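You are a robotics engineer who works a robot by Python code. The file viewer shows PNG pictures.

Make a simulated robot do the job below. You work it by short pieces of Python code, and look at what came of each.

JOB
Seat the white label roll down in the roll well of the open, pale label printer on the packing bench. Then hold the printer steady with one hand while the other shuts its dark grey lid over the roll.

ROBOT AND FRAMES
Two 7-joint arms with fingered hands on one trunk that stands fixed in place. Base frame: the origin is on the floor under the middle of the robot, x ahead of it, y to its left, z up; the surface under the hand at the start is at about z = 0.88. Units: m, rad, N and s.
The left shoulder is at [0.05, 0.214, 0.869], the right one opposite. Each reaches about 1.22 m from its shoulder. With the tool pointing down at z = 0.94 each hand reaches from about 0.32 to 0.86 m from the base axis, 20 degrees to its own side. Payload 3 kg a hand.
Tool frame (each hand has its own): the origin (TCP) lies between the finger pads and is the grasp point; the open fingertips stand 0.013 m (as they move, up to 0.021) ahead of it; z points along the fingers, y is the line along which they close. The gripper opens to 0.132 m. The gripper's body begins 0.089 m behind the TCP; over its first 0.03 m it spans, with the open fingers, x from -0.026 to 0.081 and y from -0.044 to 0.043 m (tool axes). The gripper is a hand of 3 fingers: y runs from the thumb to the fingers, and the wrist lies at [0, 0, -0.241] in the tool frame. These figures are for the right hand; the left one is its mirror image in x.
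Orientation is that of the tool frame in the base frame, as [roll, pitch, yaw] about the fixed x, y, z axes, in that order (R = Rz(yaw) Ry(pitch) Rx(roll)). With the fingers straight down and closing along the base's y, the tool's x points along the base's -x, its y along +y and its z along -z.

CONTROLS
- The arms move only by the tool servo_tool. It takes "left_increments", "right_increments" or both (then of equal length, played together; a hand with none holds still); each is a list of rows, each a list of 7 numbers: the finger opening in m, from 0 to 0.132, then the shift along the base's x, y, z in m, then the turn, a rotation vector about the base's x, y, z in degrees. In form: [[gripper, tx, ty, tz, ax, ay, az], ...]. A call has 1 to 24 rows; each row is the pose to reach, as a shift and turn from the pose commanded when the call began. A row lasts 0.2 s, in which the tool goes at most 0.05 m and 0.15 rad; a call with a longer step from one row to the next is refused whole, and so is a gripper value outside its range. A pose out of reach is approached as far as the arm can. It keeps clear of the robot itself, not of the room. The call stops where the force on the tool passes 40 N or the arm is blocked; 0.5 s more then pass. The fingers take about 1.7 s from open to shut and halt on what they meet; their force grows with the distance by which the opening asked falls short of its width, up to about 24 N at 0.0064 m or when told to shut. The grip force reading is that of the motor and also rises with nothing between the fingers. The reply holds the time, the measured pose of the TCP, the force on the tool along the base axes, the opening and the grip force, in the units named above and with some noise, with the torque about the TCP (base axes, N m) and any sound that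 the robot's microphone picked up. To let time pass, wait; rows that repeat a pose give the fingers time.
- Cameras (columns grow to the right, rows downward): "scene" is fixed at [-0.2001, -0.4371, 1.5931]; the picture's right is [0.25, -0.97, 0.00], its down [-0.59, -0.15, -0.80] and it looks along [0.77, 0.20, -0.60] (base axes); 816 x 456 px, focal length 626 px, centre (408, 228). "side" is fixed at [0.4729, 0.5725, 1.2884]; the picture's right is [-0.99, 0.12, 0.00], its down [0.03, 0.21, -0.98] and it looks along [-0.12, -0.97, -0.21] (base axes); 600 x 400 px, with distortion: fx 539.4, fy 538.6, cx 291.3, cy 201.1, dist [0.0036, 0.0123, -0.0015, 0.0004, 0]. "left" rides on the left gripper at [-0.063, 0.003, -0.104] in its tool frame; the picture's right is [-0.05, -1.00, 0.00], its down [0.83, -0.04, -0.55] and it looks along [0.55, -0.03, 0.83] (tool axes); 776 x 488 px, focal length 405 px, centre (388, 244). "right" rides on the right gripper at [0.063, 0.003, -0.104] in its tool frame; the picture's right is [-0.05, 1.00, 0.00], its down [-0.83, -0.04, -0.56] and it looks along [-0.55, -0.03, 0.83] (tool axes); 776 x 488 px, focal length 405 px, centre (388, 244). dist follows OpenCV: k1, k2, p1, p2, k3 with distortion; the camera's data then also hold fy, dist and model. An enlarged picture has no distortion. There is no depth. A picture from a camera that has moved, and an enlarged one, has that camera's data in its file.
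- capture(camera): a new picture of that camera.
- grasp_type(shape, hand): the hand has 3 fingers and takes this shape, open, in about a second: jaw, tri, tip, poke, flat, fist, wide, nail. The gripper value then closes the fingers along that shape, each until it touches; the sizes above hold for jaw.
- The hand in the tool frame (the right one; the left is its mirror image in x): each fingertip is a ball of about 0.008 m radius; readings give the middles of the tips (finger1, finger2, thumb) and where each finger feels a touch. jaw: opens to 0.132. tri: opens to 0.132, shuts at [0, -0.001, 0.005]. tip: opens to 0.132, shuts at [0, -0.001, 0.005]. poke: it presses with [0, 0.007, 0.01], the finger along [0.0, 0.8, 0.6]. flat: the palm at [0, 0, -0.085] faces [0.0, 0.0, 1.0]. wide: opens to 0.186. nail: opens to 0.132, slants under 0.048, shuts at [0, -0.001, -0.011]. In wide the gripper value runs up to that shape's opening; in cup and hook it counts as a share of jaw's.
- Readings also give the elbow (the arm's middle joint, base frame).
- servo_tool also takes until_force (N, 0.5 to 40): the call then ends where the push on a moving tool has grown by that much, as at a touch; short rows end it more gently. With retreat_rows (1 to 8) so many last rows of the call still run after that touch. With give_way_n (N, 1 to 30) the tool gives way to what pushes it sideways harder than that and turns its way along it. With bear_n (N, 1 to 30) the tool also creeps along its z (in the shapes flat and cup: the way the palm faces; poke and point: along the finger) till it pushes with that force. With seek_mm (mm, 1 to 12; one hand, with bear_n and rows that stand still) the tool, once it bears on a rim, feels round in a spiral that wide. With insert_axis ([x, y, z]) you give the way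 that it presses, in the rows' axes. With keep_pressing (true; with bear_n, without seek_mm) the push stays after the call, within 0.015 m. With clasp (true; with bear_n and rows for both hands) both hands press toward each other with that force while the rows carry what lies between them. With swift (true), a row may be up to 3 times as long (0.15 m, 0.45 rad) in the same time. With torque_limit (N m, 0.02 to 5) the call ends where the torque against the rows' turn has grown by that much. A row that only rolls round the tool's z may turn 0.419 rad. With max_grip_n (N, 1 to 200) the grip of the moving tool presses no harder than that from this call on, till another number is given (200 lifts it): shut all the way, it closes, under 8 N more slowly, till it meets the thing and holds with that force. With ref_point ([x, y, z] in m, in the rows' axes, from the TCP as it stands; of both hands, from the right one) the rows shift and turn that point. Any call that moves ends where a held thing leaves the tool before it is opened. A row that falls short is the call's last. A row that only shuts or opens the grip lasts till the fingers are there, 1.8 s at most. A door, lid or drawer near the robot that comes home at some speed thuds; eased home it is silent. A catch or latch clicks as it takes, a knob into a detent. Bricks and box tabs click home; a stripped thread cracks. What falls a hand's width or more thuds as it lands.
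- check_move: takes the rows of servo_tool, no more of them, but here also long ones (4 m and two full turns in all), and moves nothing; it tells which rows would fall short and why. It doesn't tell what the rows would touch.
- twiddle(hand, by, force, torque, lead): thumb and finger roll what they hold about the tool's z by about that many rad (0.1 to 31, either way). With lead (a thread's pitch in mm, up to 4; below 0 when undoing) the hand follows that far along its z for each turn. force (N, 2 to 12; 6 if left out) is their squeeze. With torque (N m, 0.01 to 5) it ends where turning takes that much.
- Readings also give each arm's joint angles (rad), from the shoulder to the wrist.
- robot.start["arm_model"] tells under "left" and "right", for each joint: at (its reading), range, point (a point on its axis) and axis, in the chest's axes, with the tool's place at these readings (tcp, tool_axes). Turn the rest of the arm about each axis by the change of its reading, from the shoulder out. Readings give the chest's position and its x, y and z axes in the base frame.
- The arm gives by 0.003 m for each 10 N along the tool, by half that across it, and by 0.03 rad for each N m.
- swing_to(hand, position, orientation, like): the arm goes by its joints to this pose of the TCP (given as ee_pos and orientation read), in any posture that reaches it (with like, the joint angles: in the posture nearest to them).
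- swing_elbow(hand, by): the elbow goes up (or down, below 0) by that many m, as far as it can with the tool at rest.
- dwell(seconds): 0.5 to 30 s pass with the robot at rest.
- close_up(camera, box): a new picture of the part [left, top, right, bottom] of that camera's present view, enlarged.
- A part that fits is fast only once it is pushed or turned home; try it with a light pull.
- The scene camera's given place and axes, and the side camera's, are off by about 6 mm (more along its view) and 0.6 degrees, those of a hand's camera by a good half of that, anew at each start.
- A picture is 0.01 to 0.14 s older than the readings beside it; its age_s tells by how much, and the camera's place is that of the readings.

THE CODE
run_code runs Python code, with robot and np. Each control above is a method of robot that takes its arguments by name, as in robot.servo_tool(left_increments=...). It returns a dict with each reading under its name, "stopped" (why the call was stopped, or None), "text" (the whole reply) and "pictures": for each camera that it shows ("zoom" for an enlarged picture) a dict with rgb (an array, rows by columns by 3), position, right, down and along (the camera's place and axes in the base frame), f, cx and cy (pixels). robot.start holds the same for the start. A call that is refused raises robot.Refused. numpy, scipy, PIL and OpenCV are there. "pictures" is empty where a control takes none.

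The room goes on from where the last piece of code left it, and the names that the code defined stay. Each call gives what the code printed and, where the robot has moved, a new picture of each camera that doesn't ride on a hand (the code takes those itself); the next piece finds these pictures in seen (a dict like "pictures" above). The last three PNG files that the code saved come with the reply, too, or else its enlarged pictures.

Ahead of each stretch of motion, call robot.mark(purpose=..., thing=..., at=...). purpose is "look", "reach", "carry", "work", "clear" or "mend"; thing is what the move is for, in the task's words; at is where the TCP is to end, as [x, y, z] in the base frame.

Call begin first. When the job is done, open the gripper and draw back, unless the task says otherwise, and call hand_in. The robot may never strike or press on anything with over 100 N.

Request:
begin()

```text
The code runs in /workdir/runs/start0.
time_s: 0.0
left_ee_pos: [0.4359, -0.0141, 1.1612]
left_orientation: [3.141, 0.0, 2.62]
left_contact_force: [-0.2, 0.4, -0.2]
left_ft_torque: [0.0, -0.02, 0.01]
left_gripper_width: 0.1319
left_grasp_force: 0.1
left_shape: jaw
left_fingertips: [[-0.0117, 0.0734, 0.0044], [0.0124, 0.075, 0.0057], [-0.0003, -0.0743, 0.0033]]
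left_joint angles: [-0.508, 0.047, -0.016, 0.328, 0.033, 0.562, 1.566]
left_elbow: [0.2172, 0.1092, 1.483]
right_ee_pos: [0.3513, -0.4014, 1.1935]
right_orientation: [-3.141, 0.0, 2.62]
right_contact_force: [0.5, 0.3, 1.1]
right_ft_torque: [0.01, -0.01, -0.02]
right_gripper_width: 0.1318
right_grasp_force: 0.0
right_shape: jaw
right_fingertips: [[0.0116, 0.0739, 0.005], [-0.0118, 0.0744, 0.005], [-0.0004, -0.0748, 0.0033]]
right_joint angles: [0.548, -0.03, 0.003, 0.37, -0.009, 0.583, -1.597]
right_elbow: [0.1378, -0.269, 1.5057]
chest position: [0.0006, -0.0007, 0.9548]
chest axes: [[1.0, 0.0, 0.0], [0.0, 1.0, 0.0], [0.0, 0.0, 1.0]]
at 0 s; pictures: scene, side
```

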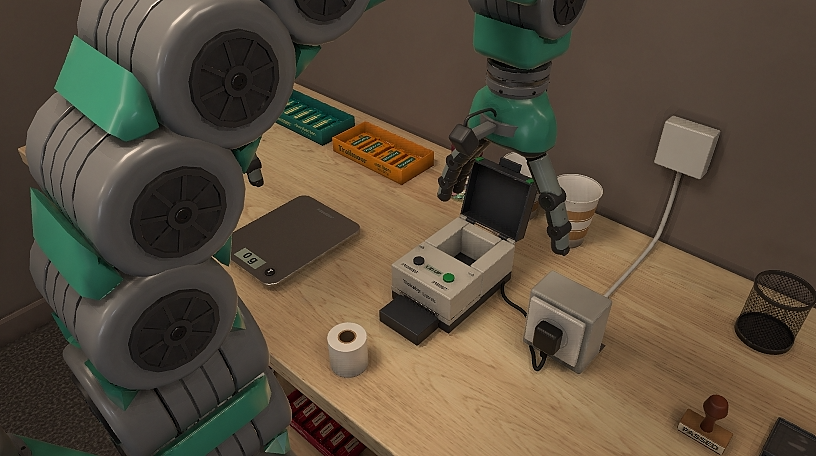

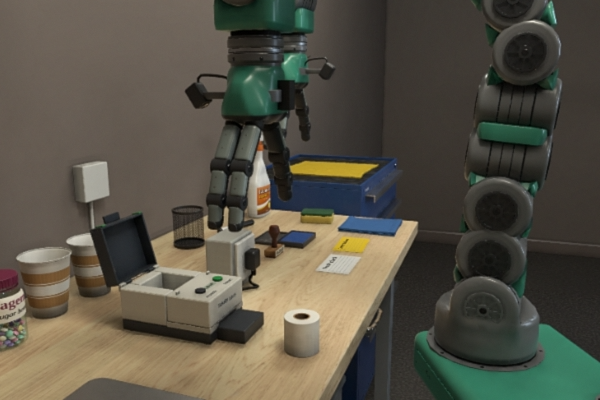

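```python
from PIL import Image
import cv2
def save(p,name):
    Image.fromarray(np.asarray(p['rgb']).astype(np.uint8)).save(name)
print(robot.start.keys())
for k,v in robot.start['pictures'].items():
    print(k,{a:b for a,b in v.items() if a!='rgb'})
print(robot.start['arm_model'])
z1=robot.close_up(camera='scene',box=[360,140,560,360]); 
print(z1['text'])
z1=z1['pictures']['zoom']; print({a:b for a,b in z1.items() if a!='rgb'}, z1['rgb'].shape)
save(z1,'z1.png')
z2=robot.close_up(camera='side',box=[80,200,280,360])['pictures']['zoom']; save(z2,'z2.png')
print({a:b for a,b in z2.items() if a!='rgb'}, z2['rgb'].shape)
L0=robot.capture(camera='left')['pictures']['left']; save(L0,'L0.png')
print({a:b for a,b in L0.items() if a!='rgb'})
```

```text
dict_keys(['stopped', 'text', 'time_s', 'left_ee_pos', 'left_orientation', 'left_contact_force', 'left_ft_torque', 'left_gripper_width', 'left_grasp_force', 'left_shape', 'left_fingertips', 'left_joint angles', 'left_elbow', 'right_ee_pos', 'right_orientation', 'right_contact_force', 'right_ft_torque', 'right_gripper_width', 'right_grasp_force', 'right_shape', 'right_fingertips', 'right_joint angles', 'right_elbow', 'chest position', 'chest axes', 'pictures', 'arm_model'])
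scene {'position': array([-0.2001, -0.4371,  1.5931]), 'right': array([ 0.2455, -0.9694,  0.    ]), 'down': array([-0.5859, -0.1484, -0.7967]), 'along': array([ 0.7723,  0.1956, -0.6044]), 'f': 626.4, 'cx': 408.0, 'cy': 228.0, 'age_s': 0.098}
right {'position': array([ 0.2985, -0.3657,  1.2983]), 'right': array([5.434e-01, 8.394e-01, 4.000e-04]), 'down': array([ 0.6977, -0.4519,  0.5559]), 'along': array([ 0.4668, -0.3019, -0.8313]), 'f': 404.8, 'cx': 388.0, 'cy': 244.0, 'age_s': 0.053}
left {'position': array([ 0.4922, -0.0441,  1.2632]), 'right': array([-4.524e-01, -8.918e-01, -7.000e-04]), 'down': array([-0.7412,  0.3756,  0.5563]), 'along': array([-0.4959,  0.2522, -0.8309]), 'f': 404.8, 'cx': 388.0, 'cy': 244.0, 'age_s': 0.036}
side {'position': array([0.4729, 0.5725, 1.2884]), 'right': array([-0.9923,  0.1239,  0.    ]), 'down': array([ 0.0266,  0.2128, -0.9767]), 'along': array([-0.121 , -0.9692, -0.2145]), 'f': 539.4, 'cx': 291.3, 'cy': 201.1, 'fy': 538.6, 'dist': array([ 0.0036,  0.0123, -0.0015,  0.0004,  0.    ]), 'model': 'radial', 'age_s': 0.072}
{'left': {'at': [-0.50772, 0.04677, -0.01623, 0.32865, 0.03246, 0.56217, 1.56486], 'range': [[-2.46091, 2.46091], [-0.41888, 0.64577], [-0.62832, 0.62832], [-0.29671, 0.64577], [-2.86234, 2.86234], [-0.68068, 0.68068], [-3.00197, 3.00197]], 'point': [[0.05, 0.2138, -0.085], [0.0593, 0.2086, 0.1511], [0.0772, 0.1972, 0.3011], [0.2195, 0.1087, 0.5291], [0.2849, 0.0716, 0.5379], [0.4361, -0.0142, 0.4486], [0.4361, -0.0142, 0.3886]], 'axis': [[0.0, 0.0, 1.0], [1.4588, 2.6214, 0.0], [-1.7305, 0.963, 0.2795], [1.9599, 3.4845, 0.1292], [-0.8639, 0.4902, -0.1156], [1.4805, 2.6092, 0.0002], [-0.0003, 0.0001, 1.0]], 'slides': [False, False, False, False, False, False, False], 'tcp': [0.4361, -0.0142, 0.2073], 'tool_axes': [[-0.8668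, 0.4987, -0.0003], [0.4987, 0.8668, 0.0001], [0.0003, -0.0001, -1.0]]}, 'right': {'at': [0.54821, -0.02967, 0.00384, 0.37071, -0.00803, 0.58259, -1.59767], 'range': [[-2.46091, 2.46091], [-0.41888, 0.64577], [-0.62832, 0.62832], [-0.29671, 0.64577], [-2.86234, 2.86234], [-0.68068, 0.68068], [-3.00197, 3.00197]], 'point': [[0.05, -0.2137, -0.085], [0.0443, -0.2102, 0.1514], [0.0326, -0.2035, 0.3023], [0.1384, -0.2702, 0.5501], [0.202, -0.3091, 0.5635], [0.3519, -0.4008, 0.4818], [0.3519, -0.4008, 0.4218]], 'axis': [[0.0, 0.0, -1.0], [1.5636, 2.5603, 0.0], [1.7001, -1.0382, 0.1777], [2.0823, 3.4151, 0.0312], [0.8398, -0.5137, 0.1758], [1.5654, 2.5592, -0.0001], [-0.0002, 0.0001, -1.0]], 'slides': [False, False, False, False, False, False, False], 'tcp': [0.3518, -0.4008, 0.2404], 'tool_axes': [[-0.8668, 0.4987, 0.0003], [0.4987, 0.8668, 0.0], [-0.0002, 0.0001, -1.0]]}}
2.07 times; it has an f, cx and cy of its own
{'position': array([-0.2001, -0.4371,  1.5931]), 'right': array([ 0.2455, -0.9694,  0.    ]), 'down': array([-0.5859, -0.1484, -0.7967]), 'along': array([ 0.7723,  0.1956, -0.6044]), 'f': 1298.4, 'cx': 300.2, 'cy': 182.4, 'age_s': 0.098} (456, 816, 3)
{'position': array([0.4729, 0.5725, 1.2884]), 'right': array([-0.9923,  0.1239,  0.    ]), 'down': array([ 0.0266,  0.2128, -0.9767]), 'along': array([-0.121 , -0.9692, -0.2145]), 'f': 1331.0, 'cx': 574.4, 'cy': 2.5, 'age_s': 0.072} (396, 600, 3)
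{'position': array([ 0.4922, -0.0441,  1.2632]), 'right': array([-4.524e-01, -8.918e-01, -7.000e-04]), 'down': array([-0.7412,  0.3756,  0.5563]), 'along': array([-0.4959,  0.2522, -0.8309]), 'f': 404.8, 'cx': 388.0, 'cy': 244.0, 'age_s': 0.036}
at 0 s; pictures: z1.png, z2.png, L0.png
```

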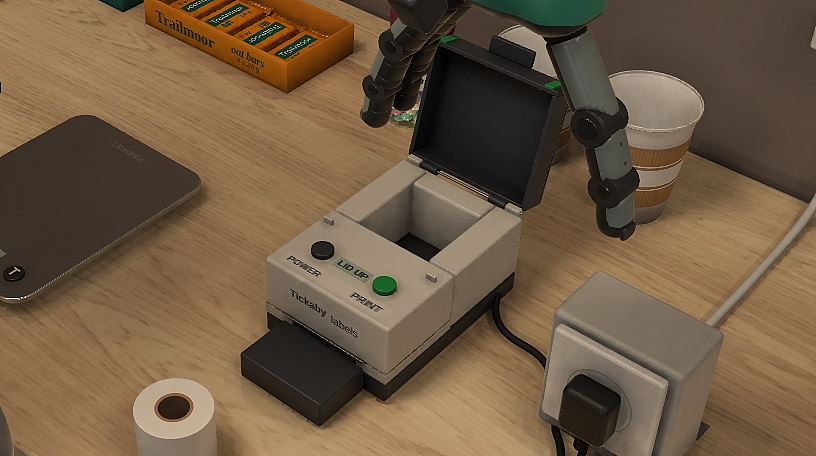

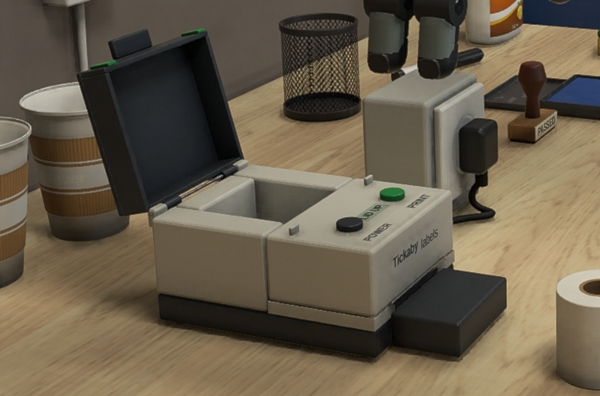

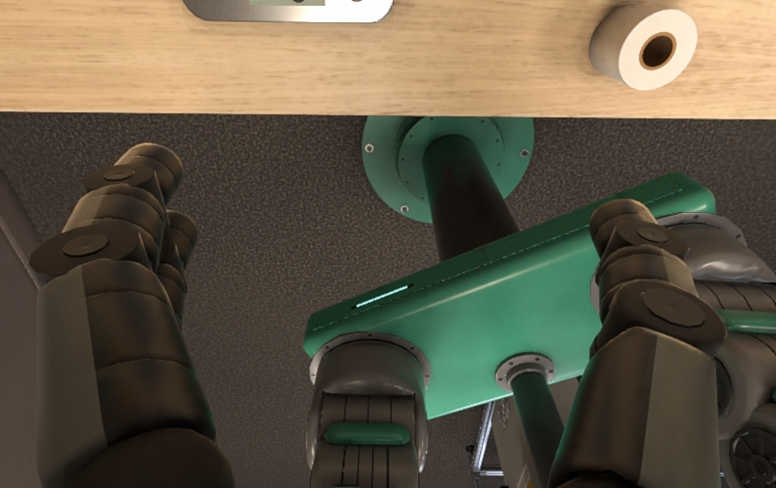

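```python
R0=robot.capture(camera='right')['pictures']['right']; save(R0,'R0.png')
z3=robot.close_up(camera='scene',box=[400,200,536,290])['pictures']['zoom']; save(z3,'z3.png')
z4=robot.close_up(camera='side',box=[105,245,225,325])['pictures']['zoom']; save(z4,'z4.png')
```

```text
at 0 s; pictures: R0.png, z3.png, z4.png
```

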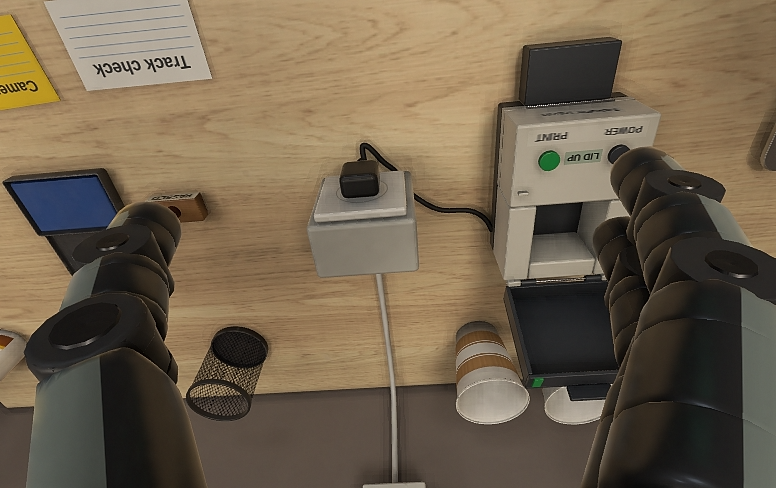

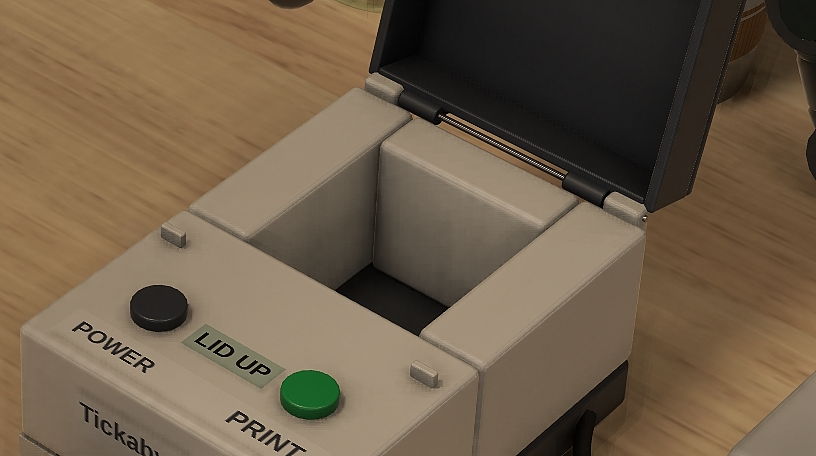

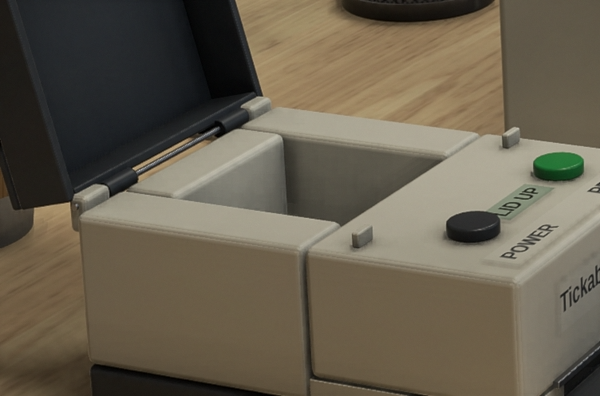

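```python
def ray(p,u,v):
    if 'dist' in p and p['dist'] is not None:
        K=np.array([[p['f'],0,p['cx']],[0,p.get('fy',p['f']),p['cy']],[0,0,1]])
        x,y=cv2.undistortPoints(np.array([[[u,v]]],float),K,np.array(p['dist']))[0,0]
    else:
        x=(u-p['cx'])/p['f']; y=(v-p['cy'])/p['f']
    d=np.array(p['along'])+x*np.array(p['right'])+y*np.array(p['down'])
    return np.array(p['position'],float),d/np.linalg.norm(d)
def onz(p,u,v,z):
    o,d=ray(p,u,v); return o+d*(z-o[2])/d[2]
def tri(*obs):
    A=np.zeros((3,3));b=np.zeros(3);rs=[]
    for p,u,v in obs:
        o,d=ray(p,u,v);M=np.eye(3)-np.outer(d,d);A+=M;b+=M@o;rs.append((o,M))
    X=np.linalg.solve(A,b)
    return X,[round(float(np.linalg.norm(M@(X-o))),4) for o,M in rs]
def proj(p,X):
    d=np.array(X)-np.array(p['position']);z=d@np.array(p['along'])
    return np.array([p['cx']+p['f']*(d@np.array(p['right']))/z,p['cy']+p['f']*(d@np.array(p['down']))/z])
np.set_printoptions(precision=4,suppress=True)
print('green',tri((z3,310,388),(z4,558,161),(R0,549,160)))
print('black',tri((z3,159,302),(z4,473,221)))
print('nubR',tri((z3,424,368),(z4,511,131),(R0,523,193)))
print('nubL',tri((z3,173,230),(z4,362,230)))
z5=robot.close_up(camera='scene',box=[280,305,416,385])['pictures']['zoom']; save(z5,'z5.png')
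z6=robot.close_up(camera='side',box=[250,298,352,366])['pictures']['zoom']; save(z6,'z6.png')
z7=robot.close_up(camera='right',box=[470,130,700,300])['pictures']['zoom']; save(z7,'z7.png')
```

```text
green (array([ 0.4929, -0.3214,  0.9622]), [0.0072, 0.0046, 0.0029])
black (array([ 0.5219, -0.2692,  0.9624]), [0.006, 0.006])
nubR (array([ 0.51  , -0.353 ,  0.9627]), [0.0068, 0.0045, 0.0025])
nubL (array([ 0.5575, -0.2654,  0.9625]), [0.0058, 0.0058])
at 0 s; pictures: z5.png, z6.png, z7.png
```

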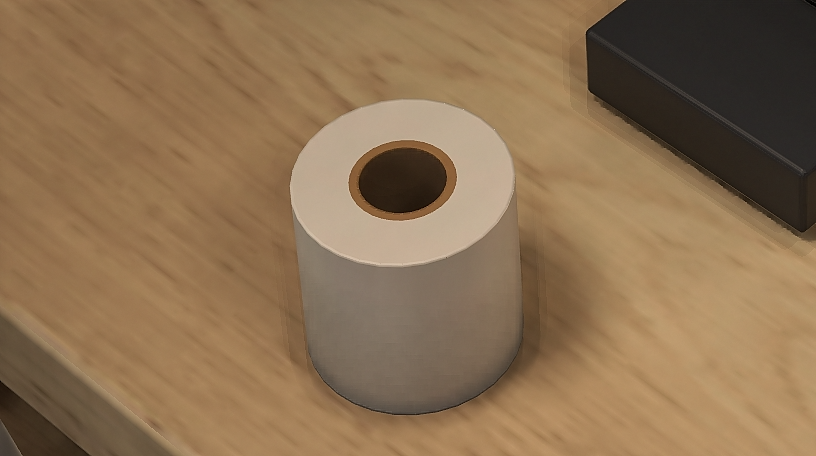

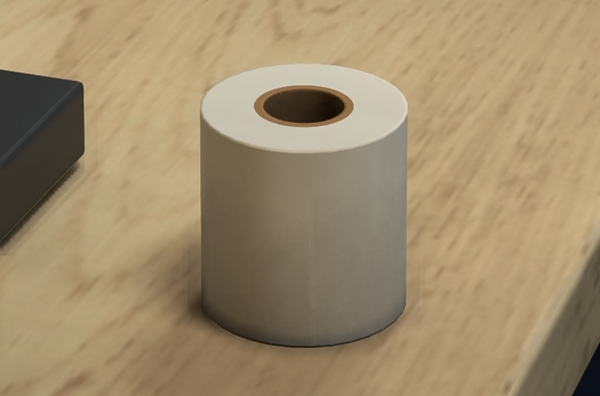

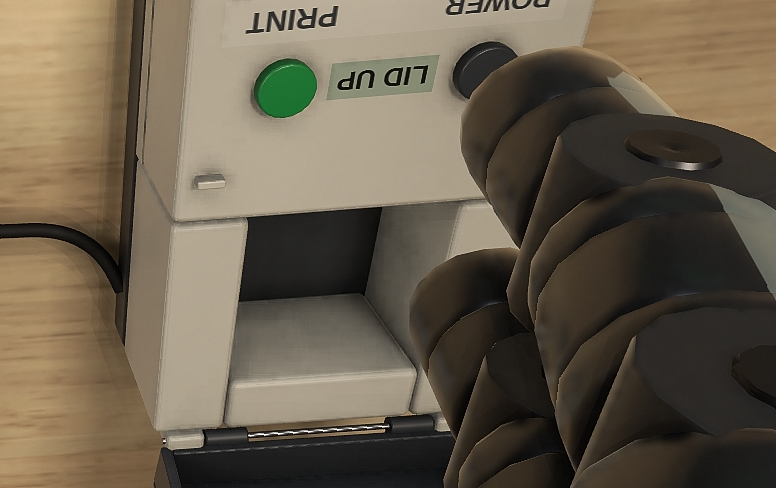

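```python
from scipy.optimize import least_squares
from scipy.spatial.transform import Rotation as Rot
obs={
'green':[('scene',z3,310,388),('side',z4,558,161),('right',z7,284,91)],
'black':[('scene',z3,159,302),('side',z4,473,221)],
'nubR':[('scene',z3,424,368),('side',z4,511,131),('right',z7,210,185)],
'nubL':[('scene',z3,173,230),('side',z4,362,230)],
'wFL':[('scene',z3,247,240),('right',z7,462,203)],
'wFR':[('scene',z3,421,335),('side',z4,448,160),('right',z7,247,219)],
'wBL':[('scene',z3,381,143),('side',z4,180,197),('right',z7,415,372)],
'wBR':[('scene',z3,547,226),('side',z4,282,137),('right',z7,229,381)],
'floorBL':[('scene',z3,372,263),('right',z7,364,294)],
'rolltop':[('scene',z5,402,180),('side',z6,304,106),('left',L0,657,50)],
'bodyBR':[('scene',z3,645,231),('right',z7,158,430)],
'pinR':[('scene',z3,645,216),('right',z7,163,440)],
'trayFR':[('scene',z1,321,402),('side',z2,506,278),('right',R0,525,46)],
'trayFL':[('scene',z1,241,353),('side',z2,460,321),('right',R0,621,40)],
'lidtipR':[('scene',z1,565,85),('side',z2,208,29),('right',R0,526,387)],
'lidtipL':[('scene',z1,441,33),('side',z2,78,71)],
}
def camadj(p,x):
    R=Rot.from_rotvec(x[3:6]).as_matrix();q=dict(p)
    q['position']=np.array(p['position'])+x[:3]
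    for k in('right','down','along'):q[k]=R@np.array(p[k])
    return q
def bundle(obs,cams=('scene','side','right','left'),sig={'scene':(.005,.007),'side':(.005,.007),'right':(.002,.004),'left':(.002,.004)}):
    names=list(obs);X0=[tri(*[(p,u,v) for c,p,u,v in obs[n]])[0] for n in names]
    nc=len(cams)
    def res(x):
        r=[]
        for i,c in enumerate(cams):
            r+=list(x[6*i:6*i+3]/sig[c][0])+list(x[6*i+3:6*i+6]/sig[c][1])
        for j,n in enumerate(names):
            X=x[6*nc+3*j:6*nc+3*j+3]
            for c,p,u,v in obs[n]:
                i=cams.index(c);q=camadj(p,x[6*i:6*i+6])
                r+=list((proj(q,X)-[u,v])/(2.0 if p['f']>1000 else 1.2))
        return np.array(r)
    s=least_squares(res,np.r_[np.zeros(6*nc),np.ravel(X0)],loss='soft_l1')
    C={c:s.x[6*i:6*i+6] for i,c in enumerate(cams)}
    P={n:s.x[6*nc+3*j:6*nc+3*j+3] for j,n in enumerate(names)}
    for n in names: print(n,P[n],[np.round(proj(camadj(p,C[c]),P[n])-[u,v],1) for c,p,u,v in obs[n]])
    print(C)
    return C,P
C,P=bundle(obs)
for a,b in [('wFL','wFR'),('wBL','wBR'),('wFL','wBL'),('wFR','wBR'),('wBL','floorBL'),('nubL','nubR'),('lidtipL','lidtipR')]:
    d=P[a]-P[b];print(a,b,np.linalg.norm(d),np.degrees(np.arctan2(d[1],d[0])))
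q5=camadj(z5,C['scene']);q6=camadj(z6,C['side'])
zt=P['rolltop'][2]
print('dia',np.linalg.norm(onz(q5,290,186,zt)-onz(q5,515,178,zt)),np.linalg.norm(onz(q6,201,106,zt)-onz(q6,408,108,zt)))
# height
for q,(u,v),(u2,v2) in [(q5,(400,266),(408,414)),(q6,(304,152),(304,346))]:
    A=onz(q,u,v,zt);o,d=ray(q,u2,v2);t=np.linalg.norm(A[:2]-o[:2])/np.linalg.norm(d[:2]);print(A,o+t*d)
```

```text
green [ 0.4901 -0.3203  0.965 ] [array([1.4, 0. ]), array([0.3, 0.2]), array([ 1.1, -0.3])]
black [ 0.5176 -0.2672  0.965 ] [array([-0.1,  0.1]), array([-0.1, -0.1])]
nubR [ 0.507  -0.3516  0.9657] [array([ 1.1, -1.4]), array([0.7, 1. ]), array([ 0.3, -0.7])]
nubL [ 0.5532 -0.2633  0.965 ] [array([ 0.2, -0.5]), array([0.4, 0.4])]
wFL [ 0.5643 -0.2846  0.9562] [array([-1.2, -0.3]), array([-1. ,  0.4])]
wFR [ 0.5299 -0.3464  0.958 ] [array([-1.2, -0.5]), array([-0.6, -0.2]), array([-1.7, -0.2])]
wBL [ 0.6199 -0.3182  0.9597] [array([0.7, 0.7]), array([-1.5, -1.5]), array([ 0.4, -2.5])]
wBR [ 0.591  -0.3768  0.9586] [array([-0.6,  0.6]), array([0.8, 0.5]), array([0.2, 3.5])]
floorBL [ 0.6231 -0.3168  0.906 ] [array([-0.2, -0. ]), array([-0.1,  0.1])]
rolltop [ 0.3603 -0.2009  0.9388] [array([-0.4,  0.3]), array([-0.5,  0. ]), array([0.3, 0.1])]
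bodyBR [ 0.5977 -0.4073  0.9574] [array([-0.4,  0.2]), array([-0.3,  0.5])]
pinR [ 0.5976 -0.4068  0.9635] [array([-0.2,  0.1]), array([-0.1,  0.2])]
trayFR [ 0.4111 -0.292   0.9085] [array([0.2, 6.5]), array([ 2.7, -0.4]), array([1.5, 2.1])]
trayFL [ 0.4481 -0.2221  0.9114] [array([ 0.2, -0.3]), array([-0.4, -0. ]), array([-0.1, -0.3])]
lidtipR [ 0.6254 -0.4269  1.0662] [array([1.4, 1.1]), array([-1.2, -5.8]), array([ 0.5, -1. ])]
lidtipL [ 0.6948 -0.3222  1.0587] [array([ 0.3, -2.1]), array([0.7, 1.2])]
{'scene': array([-0.0076, -0.0006,  0.0013,  0.0046,  0.0033,  0.001 ]), 'side': array([ 0.0005,  0.0004,  0.0015, -0.0052, -0.0021, -0.0016]), 'right': array([ 0.0013,  0.0015, -0.0015,  0.0003, -0.0003,  0.0004]), 'left': array([-0.0005, -0.0014,  0.0008, -0.0023,  0.0011,  0.0003])}
wFL wFR 0.07082151266248278 60.95174893103787
wBL wBR 0.06532914699757986 63.71374712194635
wFL wBL 0.06505444748052706 148.80019890981427
wFR wBR 0.0681362993368923 153.57415689169844
wBL floorBL 0.05381934967152138 -156.32264174433465
nubL nubR 0.0995835107270714 62.36781673275746
lidtipL lidtipR 0.1258027284985209 56.4401362520767
dia 0.0554312188848445 0.05535325727642542
[ 0.3339 -0.2094  0.9388] [ 0.3333 -0.208   0.8843]
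[ 0.3643 -0.1727  0.9388] [ 0.3642 -0.1727  0.884 ]
at 0 s; pictures: none, as the robot has not moved
```

```python
yaw=np.radians(-27.6)
ex=np.array([np.cos(yaw),np.sin(yaw),0]);ey=np.array([-np.sin(yaw),np.cos(yaw),0]);ez=np.array([0,0,1.])
O=np.array([0.576,-0.3315,0])
def rect(q,z,a0=-0.12,a1=0.08,b0=-0.08,b1=0.08,s=0.00025):
    A,B=np.meshgrid(np.arange(a1,a0,-s),np.arange(b1,b0,-s),indexing='ij')
    X=O+A[...,None]*ex+B[...,None]*ey+z*ez
    d=X-q['position'];zz=d@q['along']
    u=q['cx']+q['f']*(d@q['right'])/zz;v=q['cy']+q['f']*(d@q['down'])/zz
    im=cv2.remap(np.asarray(q['rgb']),u.astype(np.float32),v.astype(np.float32),cv2.INTER_CUBIC)
    for a in np.arange(-0.12,0.081,0.01):
        for b in np.arange(-0.08,0.081,0.01):
            cv2.circle(im,(int(round((b1-b)/s)),int(round((a1-a)/s))),2 if abs(a)+abs(b)>1e-6 else 5,(255,0,0),-1)
    return im
for n,p,c in[('r1',z3,'scene'),('r2',z4,'side'),('r3',z7,'right')]:
    Image.fromarray(rect(camadj(p,C[c]),0.9595)).save(n+'.png')
```

```text
at 0 s; pictures: r1.png, r2.png, r3.png
```

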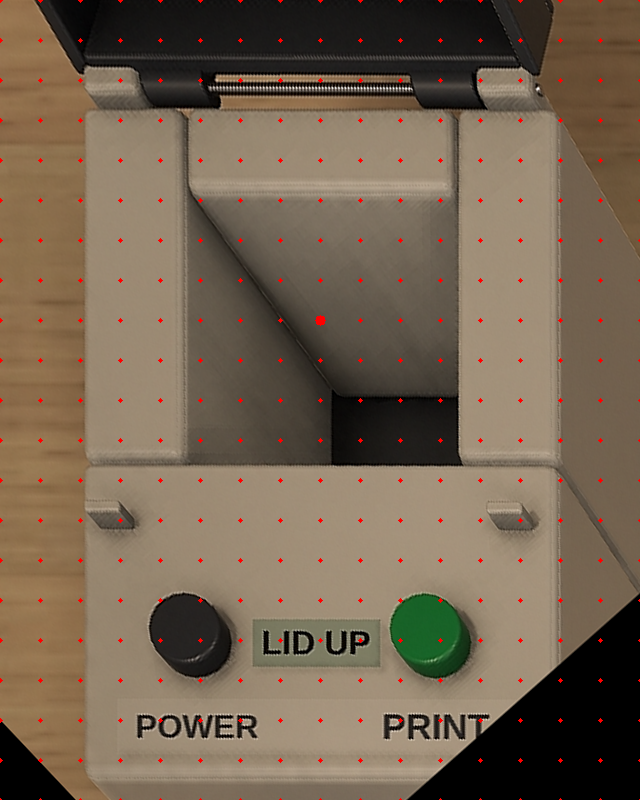

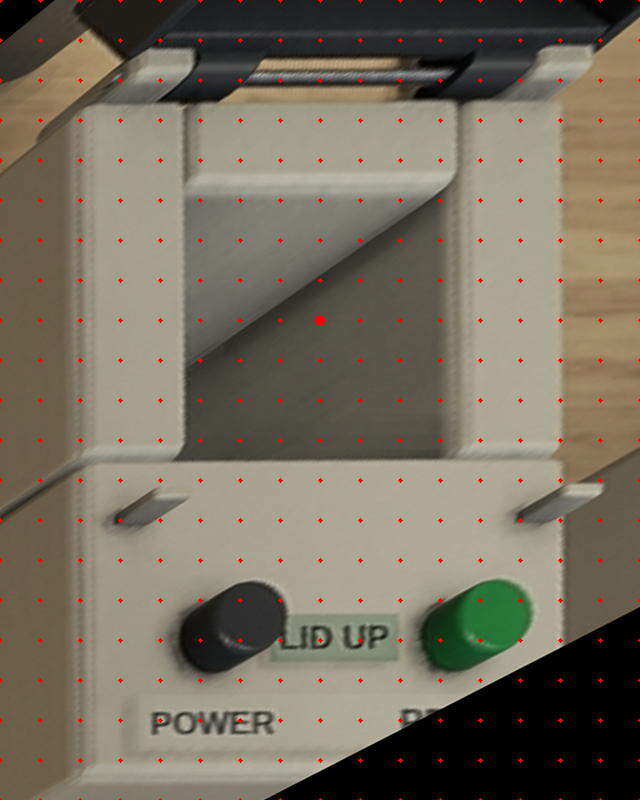

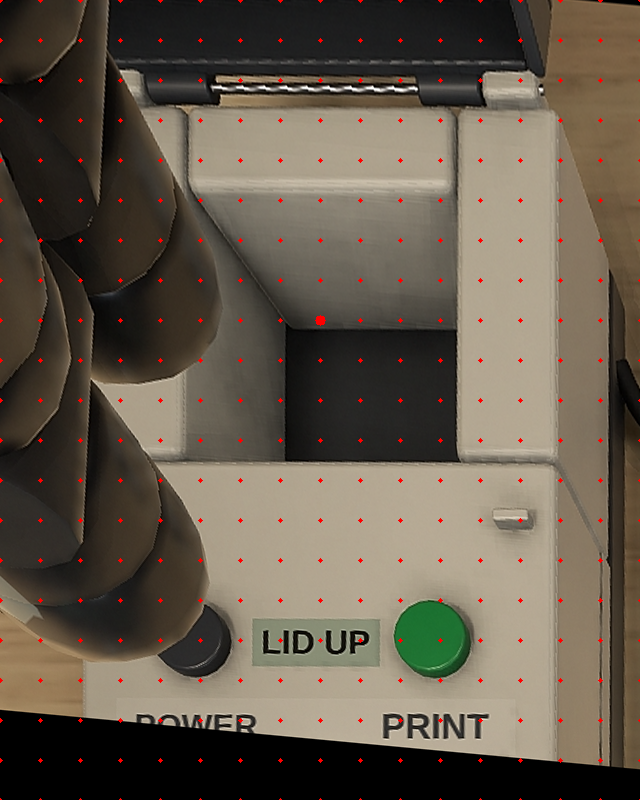

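```python
z8=robot.close_up(camera='scene',box=[420,148,580,250])['pictures']['zoom']; save(z8,'z8.png')
z9=robot.close_up(camera='side',box=[65,205,200,295])['pictures']['zoom']; save(z9,'z9.png')
z10=robot.close_up(camera='right',box=[440,265,700,430])['pictures']['zoom']; save(z10,'z10.png')
```

```text
at 0 s; pictures: z8.png, z9.png, z10.png
```

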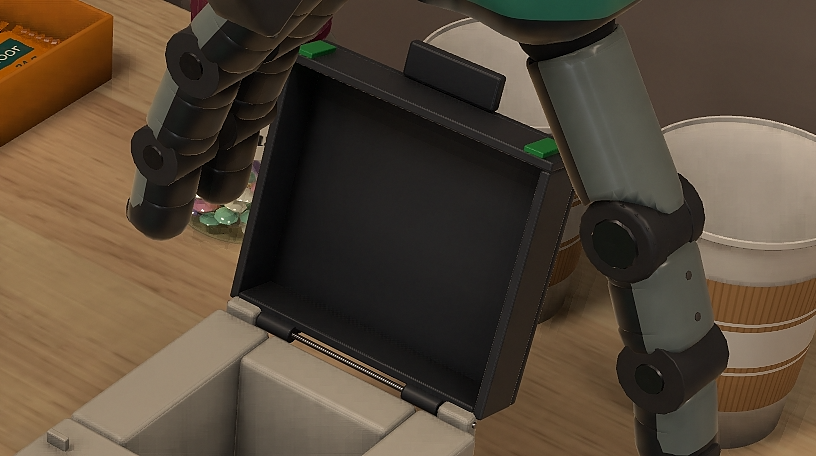

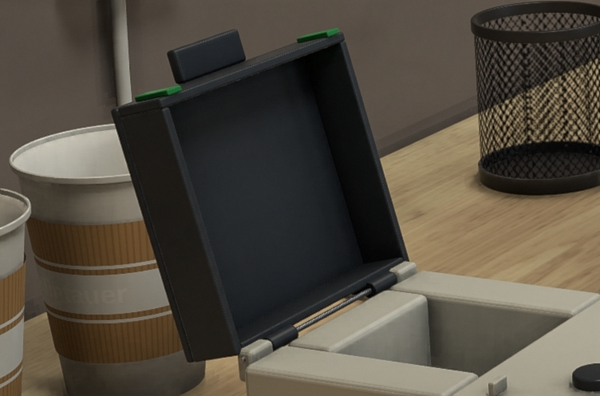

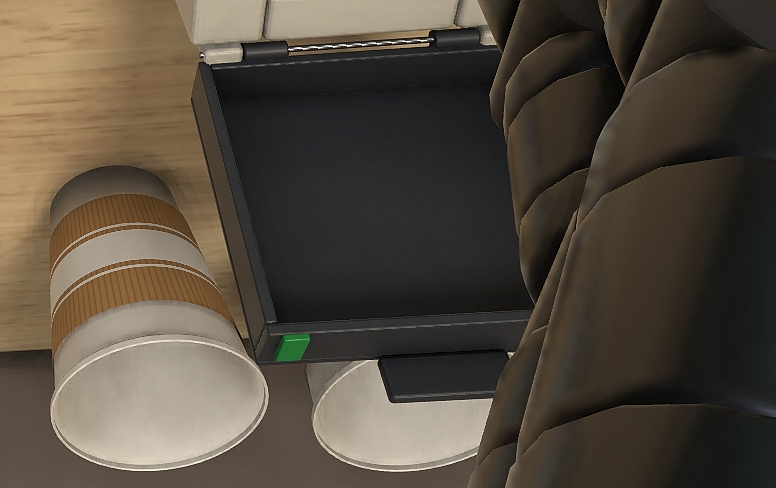

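```python
obs.pop('lidtipR');obs.pop('lidtipL');obs.pop('trayFR')
for k in ('wFL','wFR','wBL','wBR'): obs.pop(k)
obs.update({
'lidRimR':[('scene',z8,551,168),('side',z9,343,35),('right',z10,266,327)],
'lidRimL':[('scene',z8,294,59),('side',z9,163,108)],
'lidTopR':[('scene',z8,573,163),('right',z10,256,362)],
'tabR':[('scene',z8,500,78),('side',z9,238,30),('right',z10,390,399)],
'tabL':[('scene',z8,411,43),('side',z9,175,51)],
'lidHeelR':[('scene',z8,513,402),('right',z10,192,100)],
'pinL':[('scene',z8,230,303),('side',z9,243,360)],
'disp1':[('scene',z3,204,324),('right',z7,433,92)],
'disp2':[('scene',z3,287,366),('side',z4,553,187),('right',z7,327,100)],
})
C,P=bundle(obs)
def loc(X): d=np.array(X)-O; return np.array([d@ex,d@ey,d[2]])
def W(a,b,z): return O+a*ex+b*ey+z*ez
for n in P: print(n,loc(P[n]))
q9=camadj(z9,C['side'])
def onb(q,u,v,b):
    o,d=ray(q,u,v);t=(b-(o-O)@ey)/(d@ey);return loc(o+t*d)
for uv in[(111,110),(162,108),(188,362),(238,355),(243,360)]: print(uv,onb(q9,*uv,0.0585))
```

```text
green [ 0.4903 -0.3204  0.9634] [array([0.9, 0.7]), array([ 0.3, -0.1]), array([1.3, 0.2])]
black [ 0.518  -0.2672  0.9636] [array([-0.2,  0.4]), array([-0.3, -0.3])]
nubR [ 0.5073 -0.3518  0.964 ] [array([ 0.7, -0.7]), array([0.4, 0.5]), array([ 0.2, -0.4])]
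nubL [ 0.5535 -0.2634  0.9637] [array([ 0.1, -0.2]), array([0.2, 0.2])]
floorBL [ 0.6227 -0.3171  0.9053] [array([-0.7, -0. ]), array([-0.6,  0.4])]
rolltop [ 0.3607 -0.2005  0.9371] [array([ 0.2, -0.5]), array([0.5, 0.5]), array([0.2, 0. ])]
bodyBR [ 0.5987 -0.4079  0.9556] [array([-0.8,  0.4]), array([-0.5,  0.9])]
pinR [ 0.5986 -0.4074  0.9617] [array([-0.5,  0.3]), array([-0.3,  0.6])]
trayFL [ 0.4481 -0.2219  0.9098] [array([ 0.2, -0.1]), array([0.4, 0.2]), array([0.1, 0.1])]
lidRimR [ 0.6243 -0.4218  1.0579] [array([0. , 0.1]), array([1.3, 2.1]), array([0.4, 1.6])]
lidRimL [ 0.6775 -0.323   1.0561] [array([-0.1,  0.4]), array([-0.2, -0.4])]
lidTopR [ 0.6299 -0.4287  1.0621] [array([  1., -11.]), array([-0.1, -4.4])]
tabR [ 0.663  -0.3995  1.0679] [array([1.4, 0.3]), array([-0.2, -0.7]), array([ 1. , -0.8])]
tabL [ 0.6806 -0.365   1.0676] [array([ 0.1, -0.7]), array([0.4, 0.7])]
lidHeelR [ 0.6235 -0.4197  0.9548] [array([ 0.1, -0.1]), array([ 0.1, -0.1])]
pinL [ 0.6524 -0.3081  0.9598] [array([-0.1,  0.4]), array([-0.2, -0.3])]
disp1 [ 0.5192 -0.2812  0.9567] [array([-0.3, -0.1]), array([-0.3,  0.1])]
disp2 [ 0.5021 -0.3103  0.9594] [array([-1.9,  1.9]), array([-28.7,  -3.4]), array([-0.9, -0.3])]
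{'scene': array([-0.0099, -0.0006,  0.0028,  0.0046,  0.0038,  0.0001]), 'side': array([ 0.0007, -0.0015,  0.0022, -0.0021, -0.0044, -0.0025]), 'right': array([ 0.0007,  0.0014, -0.0014, -0.0009,  0.0004,  0.0016]), 'left': array([-0.0001, -0.0009,  0.0004, -0.0014,  0.0003,  0.0004])}
green [-0.0811 -0.0299  0.9634]
black [-0.0812  0.0301  0.9636]
nubR [-0.0515 -0.0498  0.964 ]
nubL [-0.0515  0.0499  0.9637]
floorBL [0.0347 0.0344 0.9053]
rolltop [-0.2515  0.0163  0.9371]
bodyBR [ 0.0555 -0.0572  0.9556]
pinR [ 0.0551 -0.0568  0.9617]
trayFL [-0.1641  0.0378  0.9098]
lidRimR [ 0.0846 -0.0577  1.0579]
lidRimL [0.0861 0.0546 1.0561]
lidTopR [ 0.0928 -0.0612  1.0621]
tabR [ 0.1086 -0.02    1.0679]
tabL [0.1082 0.0188 1.0676]
lidHeelR [ 0.083  -0.0562  0.9548]
pinL [0.0569 0.0562 0.9598]
disp1 [-0.0736  0.0183  0.9567]
disp2 [-0.0753 -0.0154  0.9594]
(111, 110) [0.107  0.0585 1.0543]
(162, 108) [0.0831 0.0585 1.0572]
(188, 362) [0.0807 0.0585 0.9566]
(238, 355) [0.057  0.0585 0.9625]
(243, 360) [0.0549 0.0585 0.9608]
at 0 s; pictures: none, as the robot has not moved
```

```python
obs.pop('disp2');obs.pop('lidTopR')
import io,contextlib
with contextlib.redirect_stdout(io.StringIO()): C,P=bundle(obs)
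for n in P: print(n,P[n],loc(P[n]))
from scipy.interpolate import CubicSpline, PchipInterpolator
from scipy.spatial.transform import Slerp
S={}
for h in('left','right'):
    S[h]=dict(p=np.array(robot.start[h+'_ee_pos']),R=Rot.from_euler('xyz',robot.start[h+'_orientation']),g=0.132)
def Rdown(yawdeg): return Rot.from_euler('xyz',[np.pi,0,np.radians(yawdeg)])
def path(h,wps,n=None,vmax=0.04,wmax=0.13,ease=True,st=None):
    """wps: list of (p,R,g); smooth path from the commanded pose"""
    st=st or S[h]
    Ps=np.array([st['p']]+[w[0] for w in wps]);Rs=Rot.concatenate([st['R']]+[w[1] for w in wps]);G=np.array([st['g']]+[w[2] for w in wps])
    seg=[max(np.linalg.norm(Ps[i+1]-Ps[i])/vmax,(Rs[i+1]*Rs[i].inv()).magnitude()/wmax,1e-3) for i in range(len(wps))]
    T=np.r_[0,np.cumsum(seg)]
    f=PchipInterpolator(T,Ps);sl=Slerp(T,Rs)
    n0=n or max(2,int(np.ceil(T[-1]*(1.25 if ease else 1))))
    for n in range(n0,80):
        u=np.arange(1,n+1)/n
        if ease:
            uu=np.linspace(0,1,401);v=np.minimum(1,np.minimum(uu,1-uu)/0.2+0.05);cs=np.r_[0,np.cumsum((v[1:]+v[:-1])/2)];u=np.interp(u,uu,cs/cs[-1])
        t=np.clip(u*T[-1],0,T[-1])
        pp=f(t);rr=sl(t);gg=np.interp(t,T,G)
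        dp=np.linalg.norm(np.diff(np.vstack([st['p'],pp]),axis=0),axis=1).max()
        ra=Rot.concatenate([st['R'],rr]);dr=(ra[1:]*ra[:-1].inv()).magnitude().max()
        if dp<0.049 and dr<0.148:break
    return [(pp[i],rr[i],float(gg[i])) for i in range(n)]
def rows(h,poses,st=None):
    st=st or S[h]
    return [[float(g),*map(float,p-st['p']),*map(float,(R*st['R'].inv()).as_rotvec(degrees=True))] for p,R,g in poses]
last=None
def show(r,hs=('left','right')):
    print('t',r['time_s'],'stopped',r['stopped'])
    for h in hs:
        print(h,np.array(r[h+'_ee_pos']),'loc',loc(r[h+'_ee_pos']),'rpy',r[h+'_orientation'],'F',r[h+'_contact_force'],'T',r[h+'_ft_torque'],'w',r[h+'_gripper_width'],'gf',r[h+'_grasp_force'])
def go(left=None,right=None,**kw):
    global last
    a={}
    if left is not None:a['left_increments']=rows('left',left)
    if right is not None:a['right_increments']=rows('right',right)
    r=robot.servo_tool(**a,**kw);last=r
    for h,ps in(('left',left),('right',right)):
        if ps is None:continue
        if r['stopped'] is None: S[h]=dict(p=np.array(ps[-1][0]),R=ps[-1][1],g=ps[-1][2])
        else: S[h]=dict(p=np.array(r[h+'_ee_pos']),R=Rot.from_euler('xyz',r[h+'_orientation']),g=ps[-1][2])
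    return r
def chk(left=None,right=None):
    a={}
    if left is not None:a['left_increments']=rows('left',left)
    if right is not None:a['right_increments']=rows('right',right)
    r=robot.check_move(**a);print(r['text']);return r
RD=Rdown(152.4)
roll=P['rolltop'].copy()
pl=path('right',[(np.array([0.359,-0.235,1.06]),RD,0.095),(np.r_[roll[:2],0.985],RD,0.085)])
print(len(pl));chk(right=pl+[(np.r_[roll[:2],0.935],RD,0.085),(np.r_[roll[:2],1.03],RD,0.085),(W(0,0,1.04),RD,0.06),(W(0,0,0.975),RD,0.06),(W(0.06,0,1.11),RD,0.13),(W(0.095,0,1.04),RD,0.13)])
```

```text
green [ 0.4904 -0.3204  0.9629] [-0.081  -0.0299  0.9629]
black [ 0.518  -0.2673  0.9631] [-0.0811  0.03    0.9631]
nubR [ 0.5074 -0.3518  0.9635] [-0.0514 -0.0498  0.9635]
nubL [ 0.5535 -0.2635  0.9632] [-0.0515  0.0498  0.9632]
floorBL [ 0.6237 -0.317   0.904 ] [0.0356 0.0349 0.904 ]
rolltop [ 0.3607 -0.2006  0.9366] [-0.2515  0.0162  0.9366]
bodyBR [ 0.5993 -0.408   0.9547] [ 0.056  -0.057   0.9547]
pinR [ 0.5992 -0.4074  0.9609] [ 0.0557 -0.0566  0.9609]
trayFL [ 0.4481 -0.2218  0.9093] [-0.1642  0.0379  0.9093]
lidRimR [ 0.6244 -0.4219  1.0576] [ 0.0847 -0.0577  1.0576]
lidRimL [ 0.6775 -0.3231  1.0556] [0.0861 0.0545 1.0556]
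tabR [ 0.663  -0.3996  1.0675] [ 0.1087 -0.02    1.0675]
tabL [ 0.6806 -0.365   1.0671] [0.1082 0.0188 1.0671]
lidHeelR [ 0.6241 -0.4198  0.954 ] [ 0.0836 -0.056   0.954 ]
pinL [ 0.6524 -0.3082  0.9593] [0.0569 0.0561 0.9593]
disp1 [ 0.5196 -0.2811  0.9559] [-0.0733  0.0185  0.9559]
10
every row is in reach
right fingertips at the last pose, as now bent (base frame): [[0.684, -0.304, 1.036], [0.706, -0.315, 1.036], [0.626, -0.441, 1.037]]
at 0 s; pictures: scene, side
```

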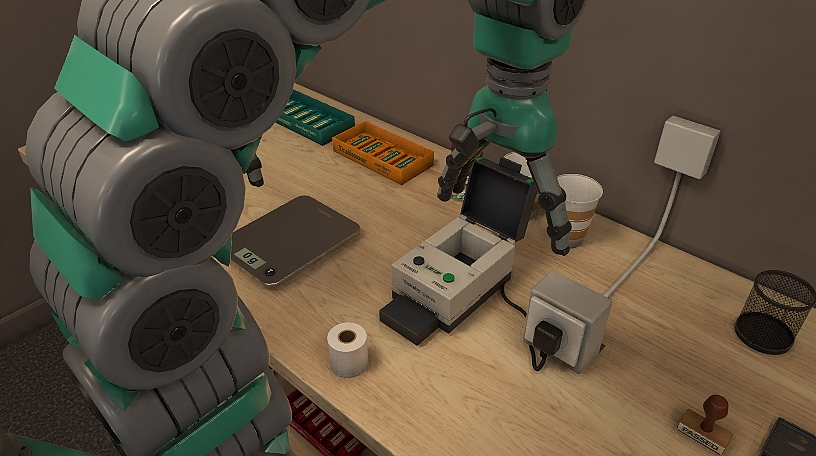

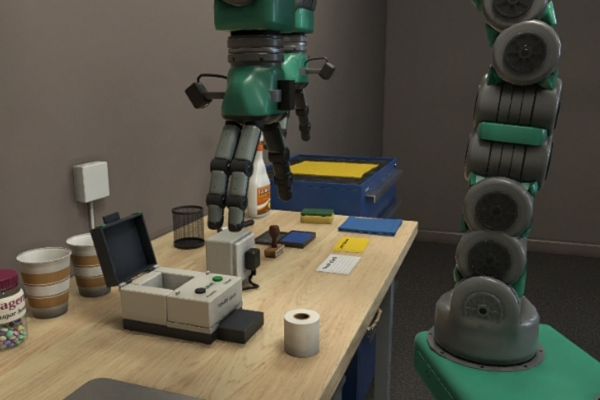

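```python
robot.mark(purpose='reach',thing='white label roll',at=[float(roll[0]),float(roll[1]),0.935])
pl=path('right',[(np.array([0.359,-0.235,1.06]),RD,0.095),(np.r_[roll[:2],0.975],RD,0.085)])
r=go(right=pl);show(r);print(r['right_fingertips'],r['right_joint angles'])
R1=robot.capture(camera='right')['pictures']['right']; save(R1,'R1.png')
s1=robot.close_up(camera='side',box=[215,250,395,370])['pictures']['zoom']; save(s1,'s1.png')
c1=robot.close_up(camera='scene',box=[250,260,460,385])['pictures']['zoom']; save(c1,'c1.png')
```

```text
t 2.5 stopped None
left [ 0.436  -0.0141  1.1612] loc [-0.2711  0.2164  1.1612] rpy [3.141, 0.0, 2.62] F [0.4, 0.0, 0.9] T [0.0, -0.05, 0.01] w 0.1319 gf 0.0
right [ 0.361  -0.1983  0.9749] loc [-0.2522  0.0184  0.9749] rpy [-3.141, -0.004, 2.659] F [-0.7, 1.1, -1.1] T [0.0, -0.02, -0.03] w 0.0832 gf 0.0
[[0.0125, 0.0465, 0.0047], [-0.0124, 0.0461, 0.0057], [-0.0004, -0.048, 0.0035]] [-0.01, -0.051, -0.161, 0.586, 0.384, 0.332, -1.344]
at 2 s; pictures: scene, side, R1.png, s1.png, c1.png
```

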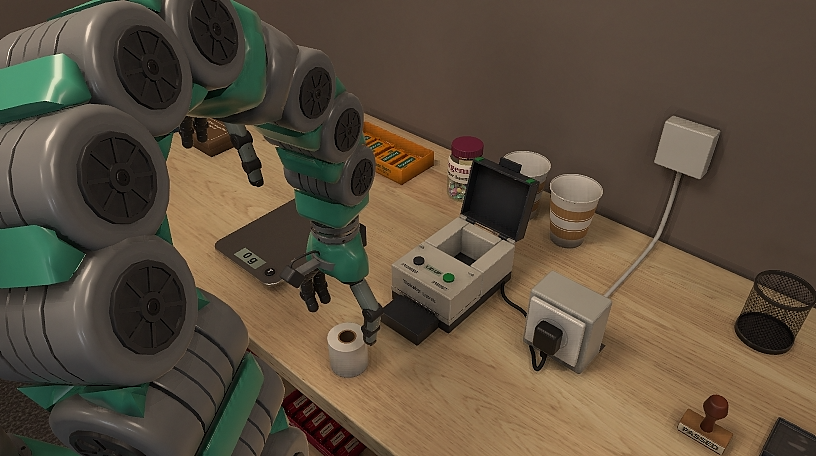

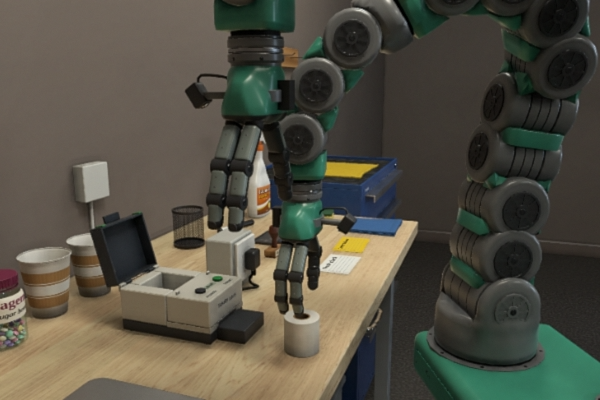

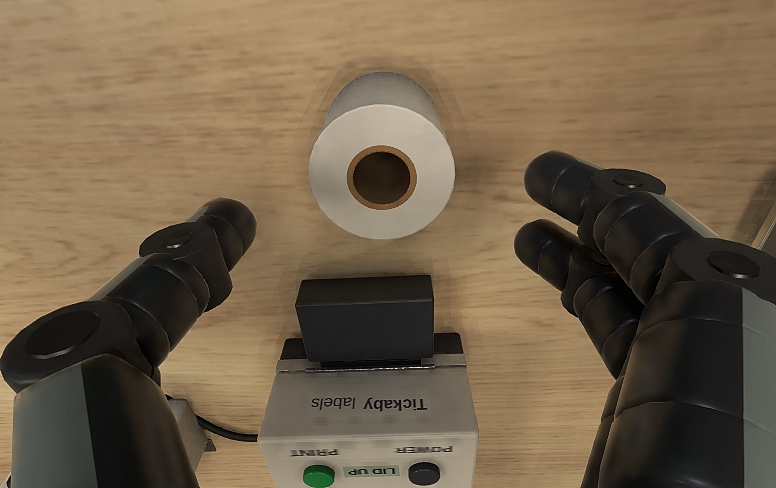

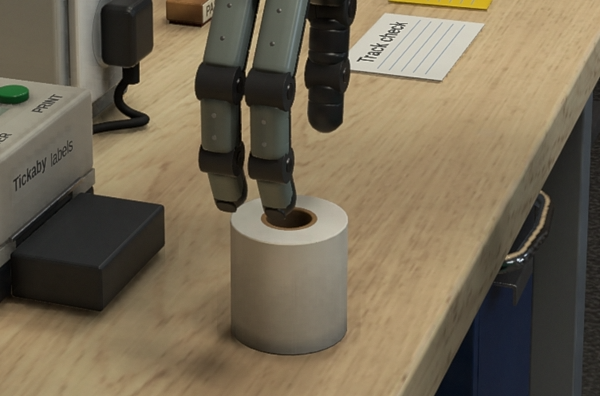

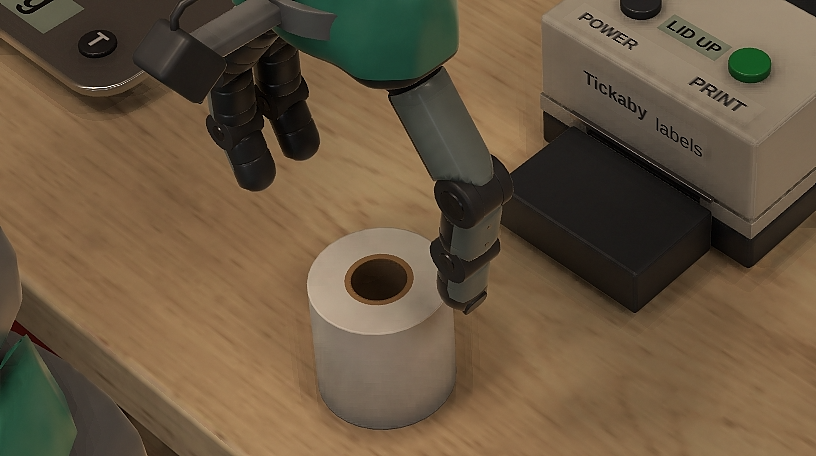

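```python
def tips(r,h):
    R=Rot.from_euler('xyz',r[h+'_orientation']);return np.array(r[h+'_ee_pos'])+R.apply(np.array(r[h+'_fingertips']))
T1=tips(r,'right');print(T1)
for nm,p,c in[('R1',R1,'right'),('s1',s1,'side'),('c1',c1,'scene')]:
    q=camadj(p,C[c]);im=cv2.resize(np.asarray(p['rgb']),None,fx=2,fy=2,interpolation=cv2.INTER_CUBIC)
    for X in T1:
        uv=proj(q,X);rad=0.008*q['f']/((X-q['position'])@q['along'])
        cv2.circle(im,tuple(int(round(2*a)) for a in uv),int(2*rad),(255,0,0),1);print(nm,uv,rad)
    for t in np.linspace(0,6.28,40):
        uv=proj(q,roll+0.0277*np.array([np.cos(t),np.sin(t),0]));cv2.circle(im,tuple(int(round(2*a)) for a in uv),2,(0,0,255),-1)
    Image.fromarray(im).save(nm+'o.png')
```

```text
[[ 0.3715 -0.1513  0.9702]
 [ 0.3934 -0.1632  0.9691]
 [ 0.3391 -0.241   0.9714]]
R1 [544.4783 175.5353] 27.569153610097462
R1 [529.8432 244.8221] 24.50980839904072
R1 [233.3284 229.7738] 25.624432576015835
s1 [281.0458 195.6618] 18.16636475939301
s1 [228.6909 189.8641] 17.95712992898347
s1 [320.7107 115.5635] 16.276963554031898
c1 [260.6277 176.2313] 20.700341447658428
c1 [309.4185 145.1521] 20.35147820990236
c1 [457.9047 276.1909] 21.772550163136593
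at 2 s; pictures: R1o.png, s1o.png, c1o.png
```

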